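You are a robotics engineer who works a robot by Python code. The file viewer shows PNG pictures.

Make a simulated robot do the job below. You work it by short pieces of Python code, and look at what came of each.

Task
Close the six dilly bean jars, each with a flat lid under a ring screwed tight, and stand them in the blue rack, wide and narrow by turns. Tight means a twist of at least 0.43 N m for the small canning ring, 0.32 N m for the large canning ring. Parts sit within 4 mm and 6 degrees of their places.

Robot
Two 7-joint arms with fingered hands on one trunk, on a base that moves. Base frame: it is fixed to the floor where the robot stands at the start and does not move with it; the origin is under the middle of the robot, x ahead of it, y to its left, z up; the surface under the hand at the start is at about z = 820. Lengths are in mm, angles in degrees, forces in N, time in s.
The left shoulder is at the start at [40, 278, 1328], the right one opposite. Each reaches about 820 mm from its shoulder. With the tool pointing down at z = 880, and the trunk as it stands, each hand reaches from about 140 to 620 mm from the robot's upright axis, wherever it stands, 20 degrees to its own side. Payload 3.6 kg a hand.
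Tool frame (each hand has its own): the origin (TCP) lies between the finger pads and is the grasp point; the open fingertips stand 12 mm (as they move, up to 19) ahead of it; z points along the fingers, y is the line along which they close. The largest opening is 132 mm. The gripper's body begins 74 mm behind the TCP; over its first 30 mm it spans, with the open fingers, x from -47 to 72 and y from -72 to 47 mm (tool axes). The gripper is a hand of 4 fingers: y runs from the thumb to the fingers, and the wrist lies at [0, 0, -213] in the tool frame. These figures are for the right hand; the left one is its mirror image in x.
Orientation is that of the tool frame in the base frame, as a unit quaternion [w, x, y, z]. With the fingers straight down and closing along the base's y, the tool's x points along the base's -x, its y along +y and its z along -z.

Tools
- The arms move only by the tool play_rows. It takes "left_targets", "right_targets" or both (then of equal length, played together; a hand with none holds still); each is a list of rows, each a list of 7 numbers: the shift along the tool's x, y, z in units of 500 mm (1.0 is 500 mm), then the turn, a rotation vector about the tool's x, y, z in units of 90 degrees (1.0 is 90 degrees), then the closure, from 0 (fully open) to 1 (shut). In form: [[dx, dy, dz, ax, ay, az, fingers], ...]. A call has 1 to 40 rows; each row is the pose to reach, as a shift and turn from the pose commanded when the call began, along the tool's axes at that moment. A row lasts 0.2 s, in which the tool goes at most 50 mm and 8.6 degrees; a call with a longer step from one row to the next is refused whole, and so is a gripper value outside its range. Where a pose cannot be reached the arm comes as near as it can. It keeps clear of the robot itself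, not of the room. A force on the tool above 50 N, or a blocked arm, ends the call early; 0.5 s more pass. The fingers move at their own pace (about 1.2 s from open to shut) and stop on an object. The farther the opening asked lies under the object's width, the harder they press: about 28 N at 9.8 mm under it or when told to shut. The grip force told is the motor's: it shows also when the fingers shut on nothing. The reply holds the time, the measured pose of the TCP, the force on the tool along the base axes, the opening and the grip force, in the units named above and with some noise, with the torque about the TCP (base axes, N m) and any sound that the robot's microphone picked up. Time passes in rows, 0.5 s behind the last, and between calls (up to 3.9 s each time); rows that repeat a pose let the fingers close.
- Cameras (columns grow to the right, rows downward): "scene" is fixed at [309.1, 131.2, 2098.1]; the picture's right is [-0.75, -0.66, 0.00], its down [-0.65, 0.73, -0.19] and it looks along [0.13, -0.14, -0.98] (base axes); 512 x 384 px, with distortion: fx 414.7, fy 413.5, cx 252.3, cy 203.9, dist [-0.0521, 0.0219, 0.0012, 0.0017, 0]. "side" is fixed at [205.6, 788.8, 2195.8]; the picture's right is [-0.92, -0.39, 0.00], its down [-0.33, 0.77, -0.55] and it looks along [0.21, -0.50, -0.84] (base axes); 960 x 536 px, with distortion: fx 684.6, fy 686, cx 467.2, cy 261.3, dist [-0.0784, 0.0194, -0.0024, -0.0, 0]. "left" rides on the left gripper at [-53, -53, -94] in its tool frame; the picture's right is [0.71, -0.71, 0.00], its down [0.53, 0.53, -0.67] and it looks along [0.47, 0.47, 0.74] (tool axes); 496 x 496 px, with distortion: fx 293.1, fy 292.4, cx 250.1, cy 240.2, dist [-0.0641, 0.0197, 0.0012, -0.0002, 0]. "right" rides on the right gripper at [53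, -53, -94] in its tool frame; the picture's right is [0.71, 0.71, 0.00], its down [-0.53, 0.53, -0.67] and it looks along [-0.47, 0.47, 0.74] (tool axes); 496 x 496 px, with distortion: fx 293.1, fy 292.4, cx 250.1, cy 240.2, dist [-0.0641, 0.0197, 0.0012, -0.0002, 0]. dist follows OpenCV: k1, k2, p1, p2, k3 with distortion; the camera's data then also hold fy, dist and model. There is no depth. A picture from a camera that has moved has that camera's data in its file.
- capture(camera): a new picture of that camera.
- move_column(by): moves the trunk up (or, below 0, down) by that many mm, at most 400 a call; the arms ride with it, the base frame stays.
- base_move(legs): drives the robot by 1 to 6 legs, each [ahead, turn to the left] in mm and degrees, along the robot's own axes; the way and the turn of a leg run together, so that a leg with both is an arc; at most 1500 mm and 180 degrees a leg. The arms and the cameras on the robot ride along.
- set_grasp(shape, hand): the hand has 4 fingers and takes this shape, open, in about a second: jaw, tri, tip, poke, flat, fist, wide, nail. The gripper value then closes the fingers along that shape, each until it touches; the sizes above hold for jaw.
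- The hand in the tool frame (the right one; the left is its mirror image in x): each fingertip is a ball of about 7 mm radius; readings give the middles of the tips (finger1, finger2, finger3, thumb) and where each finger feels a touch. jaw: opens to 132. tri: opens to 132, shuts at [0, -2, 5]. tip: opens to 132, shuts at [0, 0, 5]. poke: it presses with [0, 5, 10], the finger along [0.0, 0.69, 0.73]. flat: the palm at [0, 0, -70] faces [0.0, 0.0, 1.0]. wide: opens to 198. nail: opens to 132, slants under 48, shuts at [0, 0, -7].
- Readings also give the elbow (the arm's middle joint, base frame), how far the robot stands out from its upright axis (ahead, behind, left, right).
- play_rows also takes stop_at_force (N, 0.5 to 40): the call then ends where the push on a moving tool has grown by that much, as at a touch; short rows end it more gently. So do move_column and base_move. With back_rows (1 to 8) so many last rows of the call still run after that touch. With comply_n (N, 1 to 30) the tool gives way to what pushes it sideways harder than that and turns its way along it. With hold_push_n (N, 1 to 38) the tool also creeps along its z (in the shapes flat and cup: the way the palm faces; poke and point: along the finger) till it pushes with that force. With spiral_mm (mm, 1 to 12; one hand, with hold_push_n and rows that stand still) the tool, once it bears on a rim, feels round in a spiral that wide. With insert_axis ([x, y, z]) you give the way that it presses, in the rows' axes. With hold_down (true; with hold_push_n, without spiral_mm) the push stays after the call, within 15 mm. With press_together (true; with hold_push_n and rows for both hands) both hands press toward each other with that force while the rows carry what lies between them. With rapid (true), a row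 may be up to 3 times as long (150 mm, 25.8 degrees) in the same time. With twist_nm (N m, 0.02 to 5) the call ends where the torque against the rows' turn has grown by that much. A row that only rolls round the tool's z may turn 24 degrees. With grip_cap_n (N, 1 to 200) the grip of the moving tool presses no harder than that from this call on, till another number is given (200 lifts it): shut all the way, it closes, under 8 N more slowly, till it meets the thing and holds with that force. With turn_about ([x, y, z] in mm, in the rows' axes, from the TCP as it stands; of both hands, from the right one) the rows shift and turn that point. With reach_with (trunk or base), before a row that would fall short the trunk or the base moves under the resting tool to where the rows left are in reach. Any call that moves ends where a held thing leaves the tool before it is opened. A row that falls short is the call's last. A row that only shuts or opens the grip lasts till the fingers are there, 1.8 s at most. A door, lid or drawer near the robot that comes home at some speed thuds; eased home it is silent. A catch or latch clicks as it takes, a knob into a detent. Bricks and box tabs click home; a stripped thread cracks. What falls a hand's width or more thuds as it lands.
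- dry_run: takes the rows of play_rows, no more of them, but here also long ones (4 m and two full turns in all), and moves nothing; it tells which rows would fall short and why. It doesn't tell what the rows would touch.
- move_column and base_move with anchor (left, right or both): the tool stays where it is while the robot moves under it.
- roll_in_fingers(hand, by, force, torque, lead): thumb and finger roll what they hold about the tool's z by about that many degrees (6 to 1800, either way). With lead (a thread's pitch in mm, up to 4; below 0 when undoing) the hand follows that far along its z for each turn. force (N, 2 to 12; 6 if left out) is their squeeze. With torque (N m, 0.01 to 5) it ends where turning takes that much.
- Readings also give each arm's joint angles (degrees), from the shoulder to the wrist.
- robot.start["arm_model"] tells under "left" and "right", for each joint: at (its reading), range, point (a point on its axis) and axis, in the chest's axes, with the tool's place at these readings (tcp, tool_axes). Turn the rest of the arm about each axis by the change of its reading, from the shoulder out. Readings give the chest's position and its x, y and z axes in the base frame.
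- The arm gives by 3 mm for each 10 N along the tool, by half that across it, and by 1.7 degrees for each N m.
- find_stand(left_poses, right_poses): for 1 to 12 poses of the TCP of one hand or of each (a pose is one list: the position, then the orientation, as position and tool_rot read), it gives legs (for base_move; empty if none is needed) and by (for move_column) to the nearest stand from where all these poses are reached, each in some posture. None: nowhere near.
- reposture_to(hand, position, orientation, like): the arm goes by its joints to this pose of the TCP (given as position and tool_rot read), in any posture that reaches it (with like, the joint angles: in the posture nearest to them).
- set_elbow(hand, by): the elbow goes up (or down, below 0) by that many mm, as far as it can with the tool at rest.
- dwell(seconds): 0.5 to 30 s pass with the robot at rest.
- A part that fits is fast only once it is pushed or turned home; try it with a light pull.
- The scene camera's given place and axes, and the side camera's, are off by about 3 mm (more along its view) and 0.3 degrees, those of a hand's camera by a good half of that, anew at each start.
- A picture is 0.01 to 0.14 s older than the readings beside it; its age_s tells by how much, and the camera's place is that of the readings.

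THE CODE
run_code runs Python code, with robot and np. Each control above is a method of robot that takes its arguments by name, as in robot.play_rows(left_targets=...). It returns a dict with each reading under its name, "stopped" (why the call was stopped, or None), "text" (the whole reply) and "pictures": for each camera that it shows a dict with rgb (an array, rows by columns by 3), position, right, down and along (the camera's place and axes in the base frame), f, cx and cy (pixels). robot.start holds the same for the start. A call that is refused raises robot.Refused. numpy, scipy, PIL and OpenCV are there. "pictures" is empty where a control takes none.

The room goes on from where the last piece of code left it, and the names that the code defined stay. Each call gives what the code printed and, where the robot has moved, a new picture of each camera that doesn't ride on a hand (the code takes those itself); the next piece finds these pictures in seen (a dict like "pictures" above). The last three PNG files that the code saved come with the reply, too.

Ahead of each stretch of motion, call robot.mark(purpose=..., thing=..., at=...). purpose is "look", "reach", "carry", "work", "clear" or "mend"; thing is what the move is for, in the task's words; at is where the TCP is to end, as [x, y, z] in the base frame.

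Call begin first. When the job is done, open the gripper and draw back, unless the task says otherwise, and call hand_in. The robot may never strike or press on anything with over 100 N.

Request:
begin()

```text
The code runs in /workdir/runs/start0.
clock: 0.0
left_position: [406.6, 102.9, 1131.1]
left_tool_rot: [0.0, 0.001, 1.0, -0.001]
left_ft_force: [-0.7, -0.7, -0.2]
left_moment: [0.0, 0.0, 0.01]
left_gripper_width: 131.9
left_grasp_force: 0.1
left_shape: jaw
left_fingertips: [[-72.4, 0.0, 4.5], [0.5, 73.2, 4.7], [73.0, -0.1, 4.2], [0.2, -72.4, 5.0]]
left_joint angles: [78.0, 39.4, -62.8, 106.6, -92.2, 97.6, -8.5]
left_elbow: [336.1, 383.5, 1304.6]
right_position: [247.9, -146.3, 1127.1]
right_tool_rot: [0.0, 0.0, 1.0, 0.0]
right_ft_force: [-0.1, -0.8, -0.3]
right_moment: [-0.02, -0.02, -0.01]
right_gripper_width: 132.0
right_grasp_force: 0.1
right_shape: jaw
right_fingertips: [[72.0, -0.1, 4.8], [-0.4, 71.7, 4.6], [-71.9, 0.5, 4.7], [-0.4, -72.8, 4.9]]
right_joint angles: [108.1, 53.5, -96.4, 143.5, 97.1, -64.5, 17.1]
right_elbow: [297.3, -405.8, 1462.8]
trunk travel left (down, up): [-589.0, 87.0]
robot x, y, heading: [-2.4, -1.3, -0.0]
stands out: [488.0, 261.0, 442.0, 478.0]
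chest position: [1.5, -0.8, 1311.6]
chest axes: [[1.0, 0.0001, -0.0027], [-0.0001, 1.0, 0.0], [0.0027, 0.0, 1.0]]
at 0 s; pictures: scene, side
```

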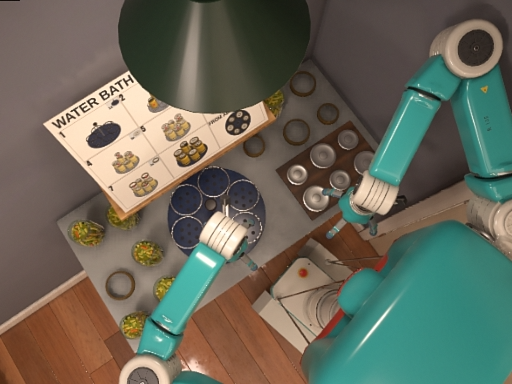

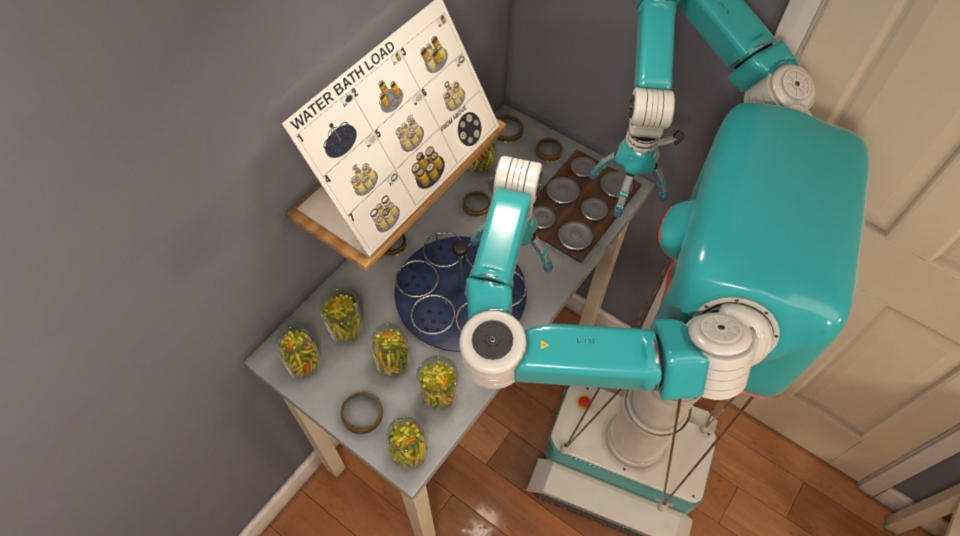

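```python
import numpy as np, cv2, json
from PIL import Image
print(robot.start.keys())
print(robot.start['text'])
print(robot.start['arm_model'])
P=robot.start['pictures']
for k,v in P.items():
    print(k,{a:(b if a!='rgb' else b.shape) for a,b in v.items()})
def save(img,name,scale=1,crop=None):
    if crop: img=img[crop[1]:crop[3],crop[0]:crop[2]]
    if scale!=1: img=cv2.resize(img,None,fx=scale,fy=scale,interpolation=cv2.INTER_CUBIC)
    Image.fromarray(img).save(name)
save(P['side']['rgb'],'side.png',3,(230,0,690,500))
L=robot.capture(camera='left'); R=robot.capture(camera='right')
print(L['text'])
save(L['pictures']['left']['rgb'],'l.png',2)
save(R['pictures']['right']['rgb'],'r.png',2)
```

```text
dict_keys(['stopped', 'text', 'clock', 'left_position', 'left_tool_rot', 'left_ft_force', 'left_moment', 'left_gripper_width', 'left_grasp_force', 'left_shape', 'left_fingertips', 'left_joint angles', 'left_elbow', 'right_position', 'right_tool_rot', 'right_ft_force', 'right_moment', 'right_gripper_width', 'right_grasp_force', 'right_shape', 'right_fingertips', 'right_joint angles', 'right_elbow', 'trunk travel left (down, up)', 'robot x, y, heading', 'stands out', 'chest position', 'chest axes', 'pictures', 'arm_model'])
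clock: 0.0
left_position: [406.6, 102.9, 1131.1]
left_tool_rot: [0.0, 0.001, 1.0, -0.001]
left_ft_force: [-0.7, -0.7, -0.2]
left_moment: [0.0, 0.0, 0.01]
left_gripper_width: 131.9
left_grasp_force: 0.1
left_shape: jaw
left_fingertips: [[-72.4, 0.0, 4.5], [0.5, 73.2, 4.7], [73.0, -0.1, 4.2], [0.2, -72.4, 5.0]]
left_joint angles: [78.0, 39.4, -62.8, 106.6, -92.2, 97.6, -8.5]
left_elbow: [336.1, 383.5, 1304.6]
right_position: [247.9, -146.3, 1127.1]
right_tool_rot: [0.0, 0.0, 1.0, 0.0]
right_ft_force: [-0.1, -0.8, -0.3]
right_moment: [-0.02, -0.02, -0.01]
right_gripper_width: 132.0
right_grasp_force: 0.1
right_shape: jaw
right_fingertips: [[72.0, -0.1, 4.8], [-0.4, 71.7, 4.6], [-71.9, 0.5, 4.7], [-0.4, -72.8, 4.9]]
right_joint angles: [108.1, 53.5, -96.4, 143.5, 97.1, -64.5, 17.1]
right_elbow: [297.3, -405.8, 1462.8]
trunk travel left (down, up): [-589.0, 87.0]
robot x, y, heading: [-2.4, -1.3, -0.0]
stands out: [488.0, 261.0, 442.0, 478.0]
chest position: [1.5, -0.8, 1311.6]
chest axes: [[1.0, 0.0001, -0.0027], [-0.0001, 1.0, 0.0], [0.0027, 0.0, 1.0]]
{'left': {'at': [78.03, 39.35, -62.83, 106.64, -92.18, 97.6, -8.48], 'range': [[-66.0, 170.0], [-23.0, 147.0], [-147.0, 147.0], [2.0, 144.0], [-164.0, 164.0], [-115.0, 115.0], [-172.0, 172.0]], 'point': [[18.9, 214.6, 1.5], [38.5, 277.9, 16.7], [123.3, 317.0, 10.1], [333.5, 381.9, -2.1], [375.8, 295.7, 9.1], [404.3, 103.7, 35.1], [404.5, 103.7, -19.9]], 'axis': [[0.0003, -0.9553, -0.2955], [0.2066, -0.2891, 0.9347], [-0.906, -0.4172, 0.0713], [-0.0152, -0.1363, -0.9906], [-0.1457, 0.9804, -0.1326], [0.9891, 0.1474, 0.0029], [-0.0029, 0.0, 1.0]], 'slides': [False, False, False, False, False, False, False], 'tcp': [405.0, 103.7, -177.8], 'tool_axes': [[-1.0, 0.0001, -0.0029], [0.0001, 1.0, 0.0], [0.0029, 0.0, -1.0]]}, 'right':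 {'at': [108.06, 53.46, -96.43, 143.53, 97.11, -64.55, 17.06], 'range': [[-66.0, 170.0], [-23.0, 147.0], [-147.0, 147.0], [2.0, 144.0], [-164.0, 164.0], [-115.0, 115.0], [-172.0, 172.0]], 'point': [[18.9, -214.6, 1.5], [37.9, -274.8, 26.7], [109.7, -320.8, 65.5], [294.3, -405.1, 151.2], [297.2, -315.6, 114.8], [245.7, -146.5, 30.5], [245.9, -146.5, -24.5]], 'axis': [[-0.0003, -0.9553, 0.2955], [0.3108, -0.281, -0.908], [0.7662, -0.4913, 0.4143], [-0.2458, 0.3716, 0.8953], [-0.2632, 0.8633, -0.4306], [0.9561, 0.2929, 0.0027], [0.0028, -0.0001, -1.0]], 'slides': [False, False, False, False, False, False, False], 'tcp': [246.3, -146.6, -182.4], 'tool_axes': [[-1.0, 0.0005, -0.0028], [0.0005, 1.0, -0.0001], [0.0028, -0.0001, -1.0]]}}
scene {'position': array([ 309.1,  131.2, 2098.1]), 'right': array([-0.7471, -0.6647,  0.    ]), 'down': array([-0.6528,  0.7338, -0.1882]), 'along': array([ 0.1251, -0.1406, -0.9821]), 'f': 414.7, 'cx': 252.3, 'cy': 203.9, 'fy': 413.5, 'dist': array([-0.0521,  0.0219,  0.0012,  0.0017,  0.    ]), 'model': 'radial', 'age_s': 0.101, 'rgb': (384, 512, 3)}
right {'position': array([ 194.5, -199.7, 1220.7]), 'right': array([-0.7075,  0.7067, -0.001 ]), 'down': array([0.5258, 0.5272, 0.6675]), 'along': array([ 0.4722,  0.4717, -0.7446]), 'f': 293.1, 'cx': 250.1, 'cy': 240.2, 'fy': 292.4, 'dist': array([-0.0641,  0.0197,  0.0012, -0.0002,  0.    ]), 'model': 'radial', 'age_s': 0.043, 'rgb': (496, 496, 3)}
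left {'position': array([ 460. ,   49.9, 1225.3]), 'right': array([-0.7081, -0.7061,  0.    ]), 'down': array([-0.5247,  0.5262,  0.6692]), 'along': array([-0.4726,  0.4738, -0.7431]), 'f': 293.1, 'cx': 250.1, 'cy': 240.2, 'fy': 292.4, 'dist': array([-0.0641,  0.0197,  0.0012, -0.0002,  0.    ]), 'model': 'radial', 'age_s': 0.044, 'rgb': (496, 496, 3)}
side {'position': array([ 205.6,  788.8, 2195.8]), 'right': array([-0.9206, -0.3905,  0.    ]), 'down': array([-0.3272,  0.7713, -0.546 ]), 'along': array([ 0.2132, -0.5026, -0.8378]), 'f': 684.6, 'cx': 467.2, 'cy': 261.3, 'fy': 686.0, 'dist': array([-0.0784,  0.0194, -0.0024, -0.    ,  0.    ]), 'model': 'radial', 'age_s': 0.115, 'rgb': (536, 960, 3)}
taken
at 0 s; pictures: side.png, l.png, r.png
```

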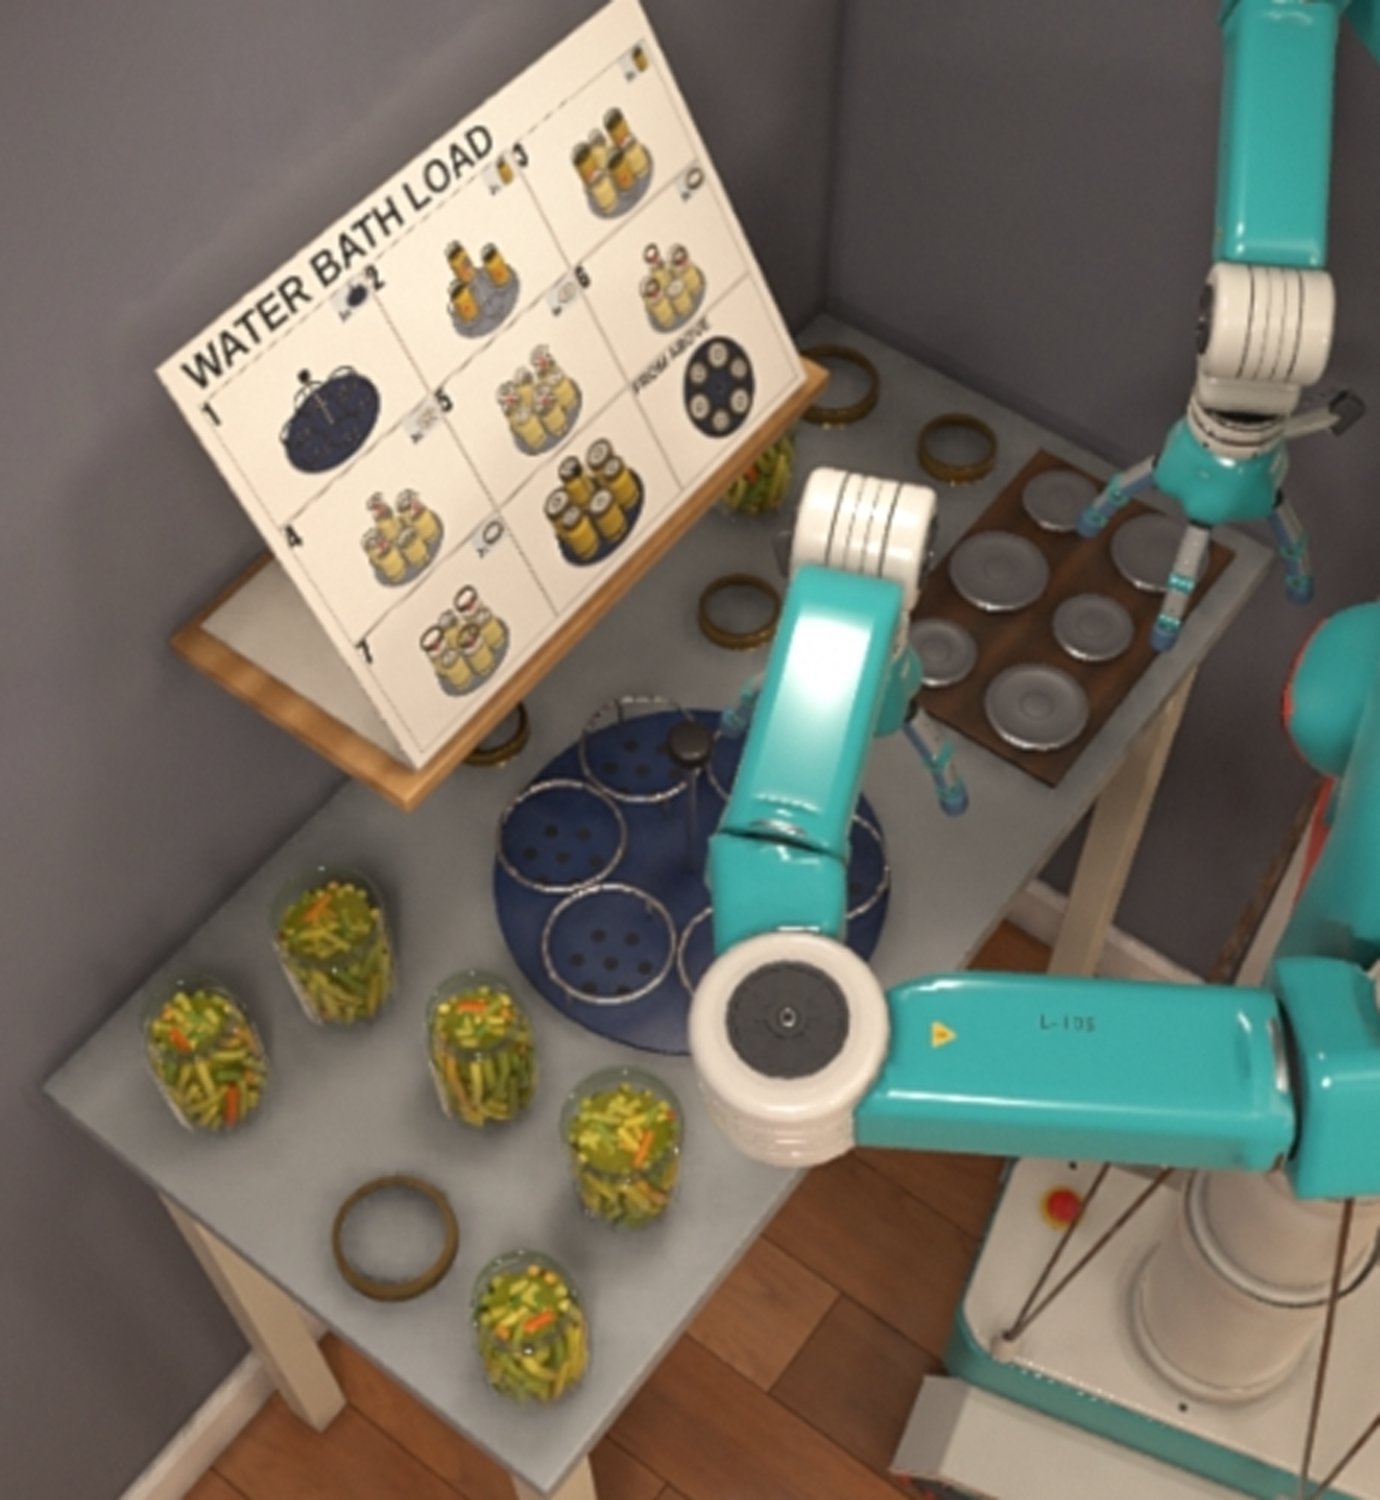

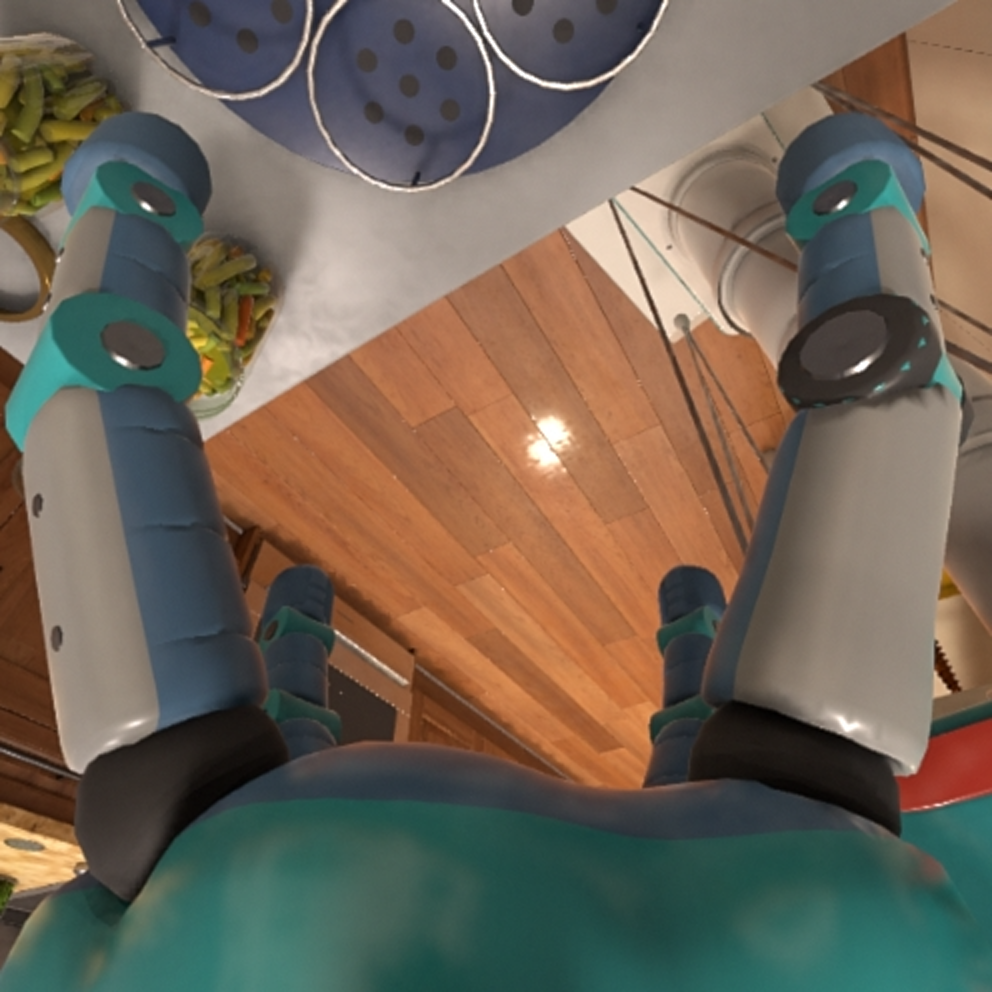

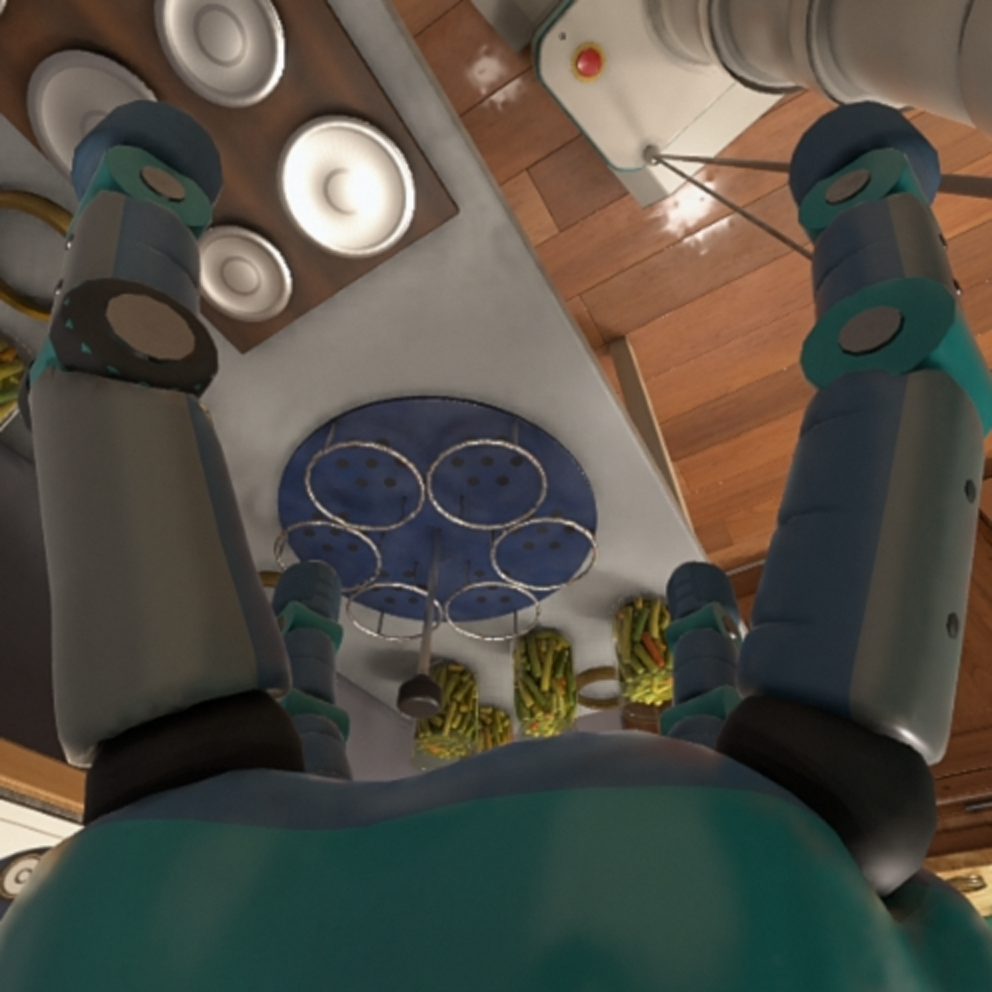

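```python
def proj(c,X):
    X=np.atleast_2d(np.asarray(X,float))-np.asarray(c['position'])
    x=X@np.asarray(c['right']);y=X@np.asarray(c['down']);z=X@np.asarray(c['along'])
    x=x/z;y=y/z;k1,k2,p1,p2,k3=c['dist'];r2=x*x+y*y
    k=1+k1*r2+k2*r2*r2+k3*r2**3
    xd=x*k+2*p1*x*y+p2*(r2+2*x*x);yd=y*k+p1*(r2+2*y*y)+2*p2*x*y
    return np.stack([c['f']*xd+c['cx'],c['fy']*yd+c['cy']],1)
def ray(c,uv):
    K=np.array([[c['f'],0,c['cx']],[0,c['fy'],c['cy']],[0,0,1.]])
    p=cv2.undistortPoints(np.asarray(uv,float).reshape(-1,1,2),K,np.asarray(c['dist'],float)).reshape(-1,2)
    d=p[:,:1]*np.asarray(c['right'])+p[:,1:]*np.asarray(c['down'])+np.asarray(c['along'])
    return d/np.linalg.norm(d,axis=1,keepdims=True)
def onz(c,uv,z):
    d=ray(c,uv);o=np.asarray(c['position'])
    return o+d*((z-o[2])/d[:,2:3])
def tri(obs):
    A=np.zeros((3,3));b=np.zeros(3)
    for c,uv in obs:
        d=ray(c,uv)[0];M=np.eye(3)-np.outer(d,d);A+=M;b+=M@np.asarray(c['position'])
    X=np.linalg.solve(A,b)
    return X,[np.round(proj(c,X)[0]-uv,1) for c,uv in obs]
def ortho(c,z,x0,x1,y0,y1,s=1.0,grid=50,img=None):
    # picture: up = +x, left = +y
    xs=x1-np.arange(int((x1-x0)*s))/s; ys=y1-np.arange(int((y1-y0)*s))/s
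    Y,X=np.meshgrid(ys,xs)
    pts=np.stack([X.ravel(),Y.ravel(),np.full(X.size,z)],1)
    uv=proj(c,pts).astype(np.float32)
    bad=((pts-np.asarray(c['position']))@np.asarray(c['along']))<=0
    uv[bad]=-1
    im=cv2.remap(c['rgb'] if img is None else img,uv[:,0].reshape(X.shape),uv[:,1].reshape(X.shape),cv2.INTER_CUBIC)
    im=np.ascontiguousarray(im)
    if grid:
        for x in np.arange(np.ceil(x0/grid)*grid,x1,grid):
            r=int(round((x1-x)*s)); im[r,::4]=(255,255,0) ; cv2.putText(im,str(int(x)),(0,r-2),0,0.4,(255,255,255),1)
        for y in np.arange(np.ceil(y0/grid)*grid+grid*0,y1,grid):
            q=int(round((y1-y)*s))
            if q<im.shape[1]: im[::4,q]=(255,255,0); cv2.putText(im,str(int(y)),(q+2,12),0,0.4,(255,255,255),1)
    return im
S0=P['side'];C0=P['scene'];L0=P['left'];R0=P['right']
save(C0['rgb'],'scene.png',4,(40,40,400,360))
a=ortho(C0,820,200,800,-500,650,1.2);b=ortho(S0,820,200,800,-500,650,1.2)
save(np.vstack([a,b]),'top.png')
save(S0['rgb'],'chart.png',6,(275,0,515,265))
```

```text
Traceback (most recent call last):
  File "code2", line 42, in <module>
    a=ortho(C0,820,200,800,-500,650,1.2);b=ortho(S0,820,200,800,-500,650,1.2)
  File "code2", line 35, in ortho
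    r=int(round((x1-x)*s)); im[r,::4]=(255,255,0) ; cv2.putText(im,str(int(x)),(0,r-2),0,0.4,(255,255,255),1)
                            ~~^^^^^^^
IndexError: index 720 is out of bounds for axis 0 with size 720
at 0 s; pictures: scene.png
```

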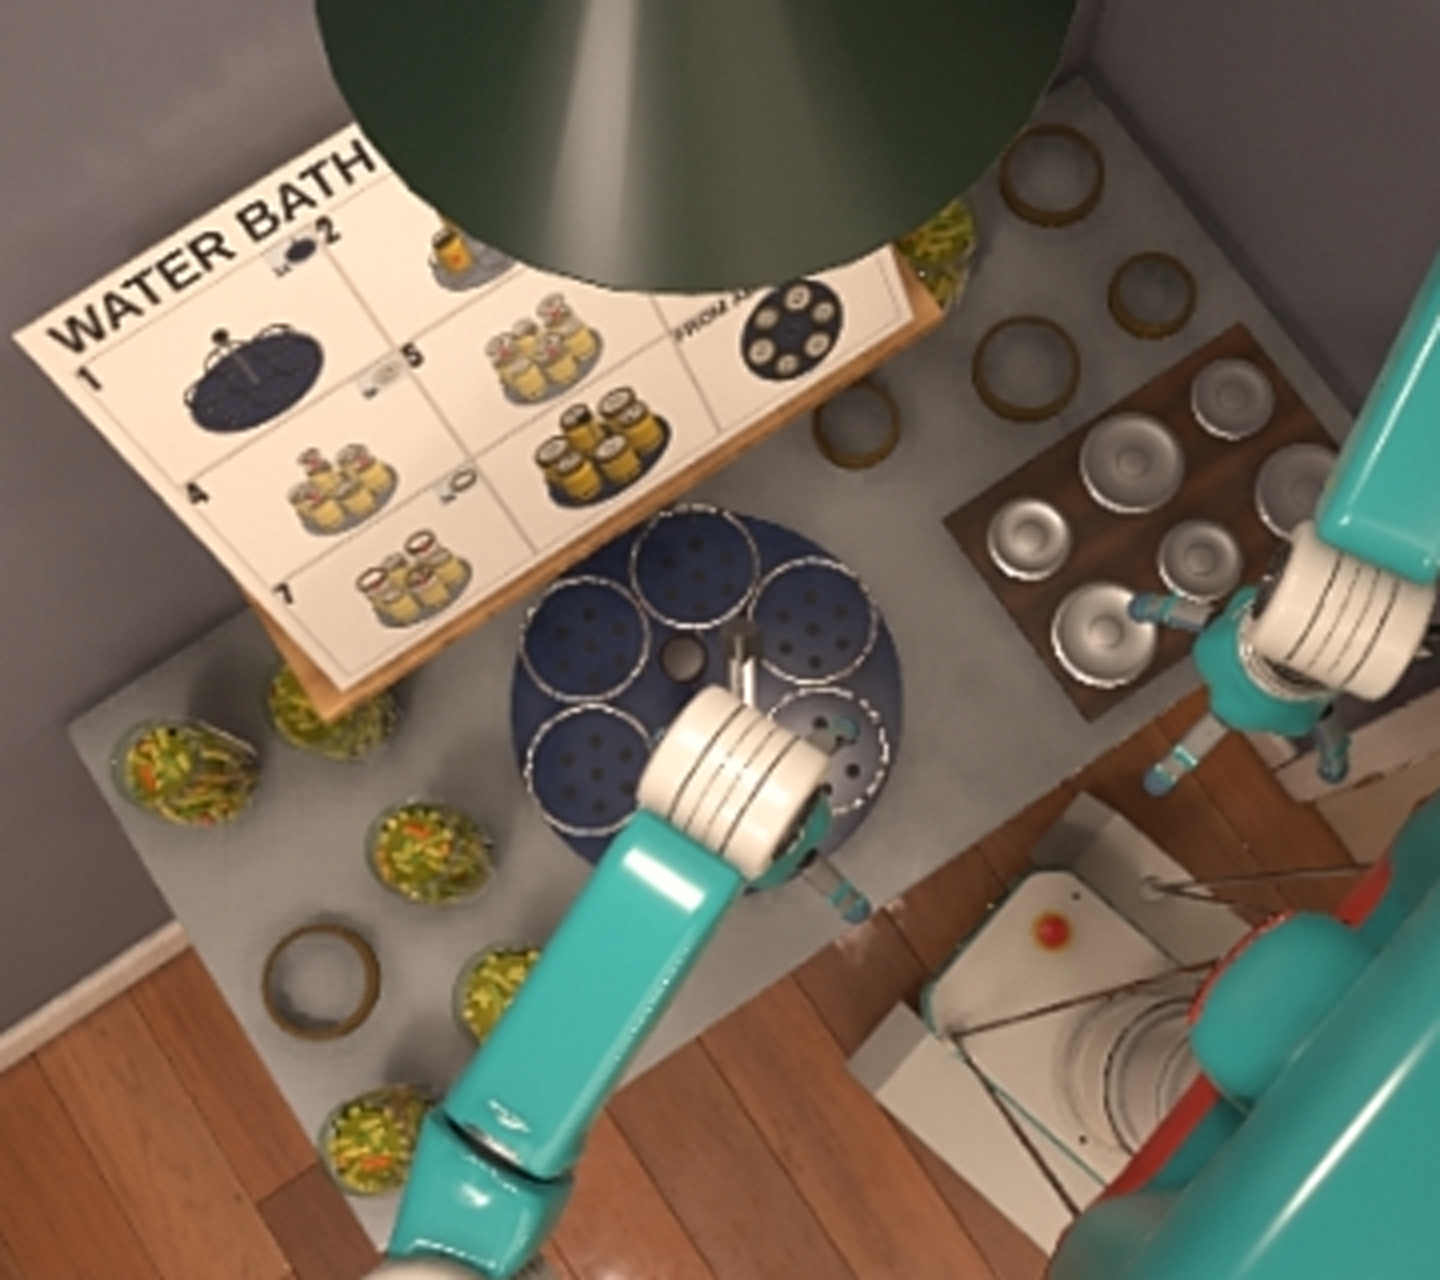

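```python
def ortho(c,z,x0,x1,y0,y1,s=1.0,grid=50,img=None):
    xs=x1-np.arange(int((x1-x0)*s))/s; ys=y1-np.arange(int((y1-y0)*s))/s
    Y,X=np.meshgrid(ys,xs)
    pts=np.stack([X.ravel(),Y.ravel(),np.full(X.size,z)],1)
    uv=proj(c,pts).astype(np.float32)
    dd=pts-np.asarray(c['position']); cs=(dd@np.asarray(c['along']))/np.linalg.norm(dd,axis=1)
    uv[cs<0.55]=-10
    im=cv2.remap(c['rgb'] if img is None else img,uv[:,0].reshape(X.shape),uv[:,1].reshape(X.shape),cv2.INTER_CUBIC)
    im=np.ascontiguousarray(im)
    if grid:
        for x in np.arange(np.ceil(x0/grid)*grid,x1,grid):
            r=int(round((x1-x)*s))
            if r<im.shape[0]: im[r,::5]=(255,255,0) ; cv2.putText(im,str(int(x)),(0,r-2),0,0.4,(255,255,255),1)
        for y in np.arange(np.ceil(y0/grid)*grid,y1,grid):
            q=int(round((y1-y)*s))
            if q<im.shape[1]: im[::5,q]=(255,255,0); cv2.putText(im,str(int(y)),(q+2,12),0,0.4,(255,255,255),1)
    return im
a=ortho(C0,820,150,850,-500,650,1.2);b=ortho(S0,820,150,850,-500,650,1.2)
save(a,'top.png');save(b,'top2.png')
# average several captures to cut the grain
def avg(cam,n=6):
    cs=[robot.capture(camera=cam)['pictures'][cam] for i in range(n)]
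    c=dict(cs[-1]); c['rgb']=np.clip(np.mean([q['rgb'].astype(float) for q in cs],0)+.5,0,255).astype(np.uint8)
    for k in ('position','right','down','along'): c[k]=np.mean([q[k] for q in cs],0)
    return c
S0=avg('side');C0=avg('scene');L0=avg('left');R0=avg('right')
save(S0['rgb'],'chart.png',6,(275,0,515,265))
```

```text
at 0 s; pictures: top.png, top2.png, chart.png
```

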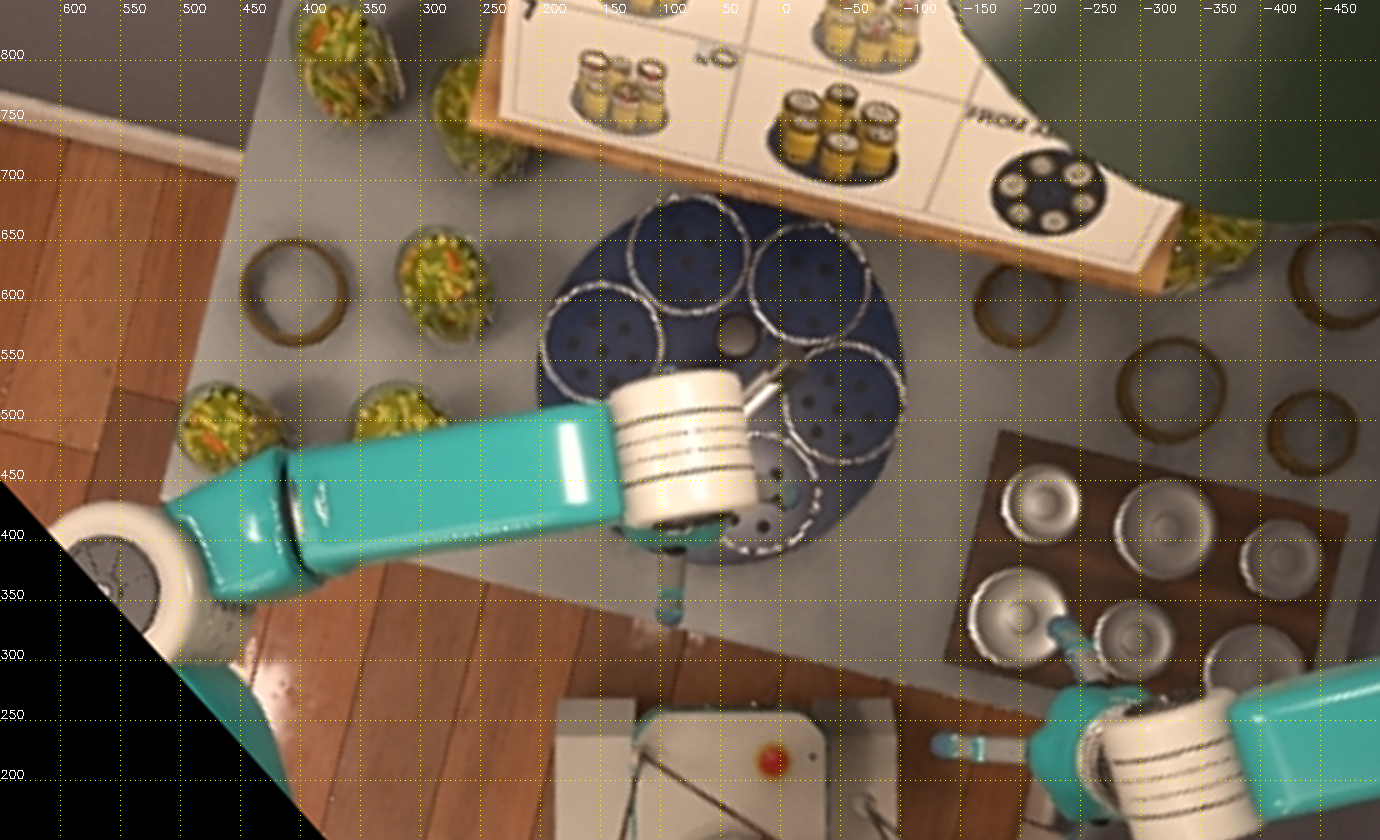

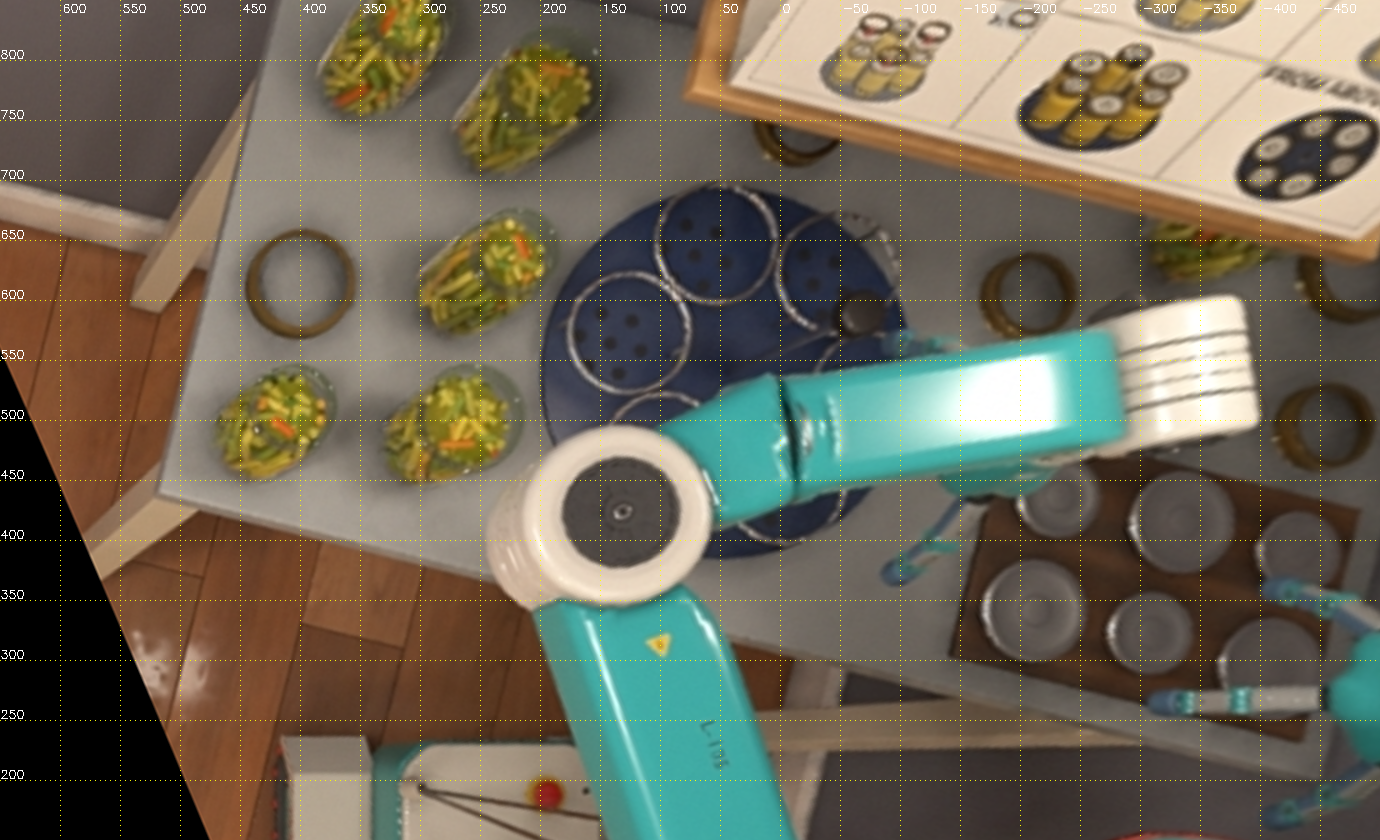

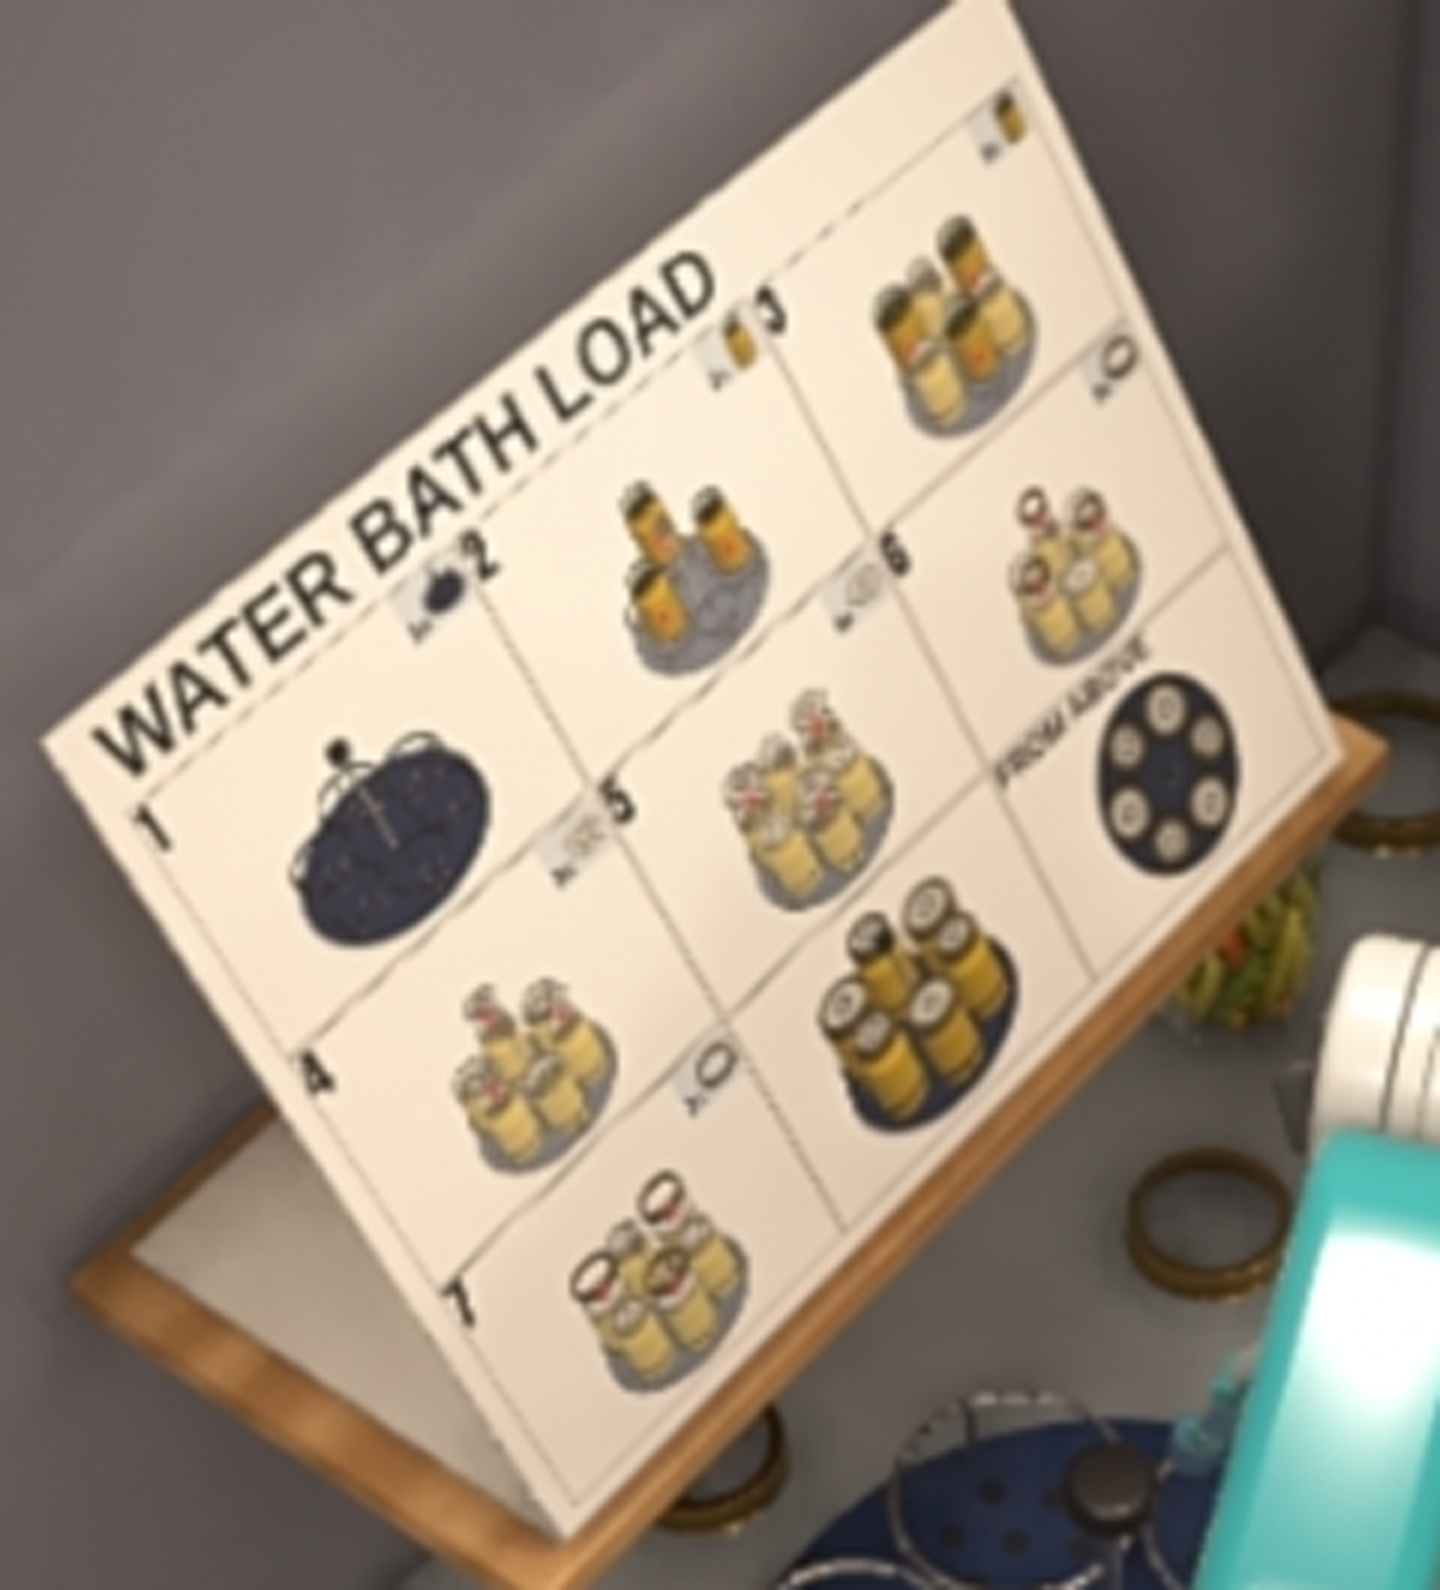

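```python
np.set_printoptions(precision=1,suppress=True,linewidth=160)
def sc(u,v): return np.array([40+(u+.5)/4-.5,40+(v+.5)/4-.5])
def sd(u,v): return np.array([230+(u+.5)/3-.5,(v+.5)/3-.5])
def hc(u,v): return np.array([(u+.5)/2-.5,(v+.5)/2-.5])
for n,obs in {
 'shelf FL':[(C0,sc(330,722)),(S0,sd(409,806))],
 'shelf FR':[(C0,sc(942,316)),(S0,sd(829,374))],
 'chart TL':[(C0,sc(13,336)),(S0,sd(157,370))],
 'chart BL':[(C0,sc(342,690)),(S0,sd(418,768))],
 'table BL':[(C0,sc(67,722)),(S0,sd(46,1087))],
 'table BR':[(C0,sc(1083,76)),(S0,sd(822,313))],
 'board FL':[(C0,sc(1089,721)),(S0,sd(1053,785)),(R0,hc(458,211))],
 'board BL':[(C0,sc(943,521)),(R0,hc(243,353))],
 'board BR':[(C0,sc(1241,322)),(S0,sd(1042,449))],
 'knob':[(C0,sc(684,657)),(S0,sd(690,743)),(R0,hc(418,696))],
 'lidL1':[(C0,sc(1104,634)),(S0,sd(1036,705)),(R0,hc(343,188))],
 'lidS1':[(C0,sc(1029,538)),(S0,sd(938,652)),(R0,hc(242,274))],
 'lidS2':[(C0,sc(1200,560)),(S0,sd(1092,626)),(R0,hc(220,38))],
 }.items():
    X,e=tri(obs);print(n,X,e)
print('table FL',onz(S0,sd(548,1492),820),'FR',onz(S0,sd(1275,552),820))
print('shelf BL',onz(S0,sd(170,638),1200))
save(R0['rgb'],'r.png',6,(0,0,240,190))
save(R0['rgb'],'r2.png',6,(125,185,355,400))
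save(S0['rgb'],'s.png',7,(265,275,470,480))
```

```text
shelf FL [ 645.7  229.3 1115.1] [array([-1.1, -0.8]), array([1.6, 0.7])]
shelf FR [ 536.1 -207.5 1126.8] [array([-0.5, -0.4]), array([0.7, 0.2])]
chart TL [ 793.8  173.6 1385.1] [array([-1.3, -1. ]), array([1.4, 1. ])]
chart BL [ 648.6  209.3 1129. ] [array([-0.9, -0.6]), array([1.2, 0.6])]
table BL [903.2 399.  817. ] [array([-0.6, -0.4]), array([0.9, 0.4])]
table BR [ 659.4 -551.1  833.7] [array([-0.8, -0.6]), array([1.2, 0.4])]
board FL [ 300.4 -135.9  828.5] [array([-0.1, -0.3]), array([1.3, 0.9]), array([-1.5,  1.5])]
board BL [ 489.7 -182.1  827.6] [array([ 0. , -0.1]), array([0.3, 0. ])]
board BR [ 419.2 -464.8  839.5] [array([-0.3, -0.2]), array([0.5, 0.1])]
knob [ 534.1   48.9 1002.9] [array([-0.4, -0.4]), array([1.1, 1.2]), array([-1.2,  0.8])]
lidL1 [ 336.3 -195.9  839.1] [array([ 0.2, -0.9]), array([1. , 1.2]), array([-0.3,  1.9])]
lidS1 [ 428.5 -214.2  840.5] [array([ 0.2, -0.4]), array([0.4, 1. ]), array([-1.,  1.])]
lidS2 [ 318.  -288.5  843.3] [array([-0.1, -0.5]), array([1. , 0.9]), array([-1. ,  1.7])]
table FL [[438.6 517.5 820. ]] FR [[ 199.8 -448.9  820. ]]
shelf BL [[ 805.5  222.7 1200. ]]
at 0 s; pictures: r.png, r2.png, s.png
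```

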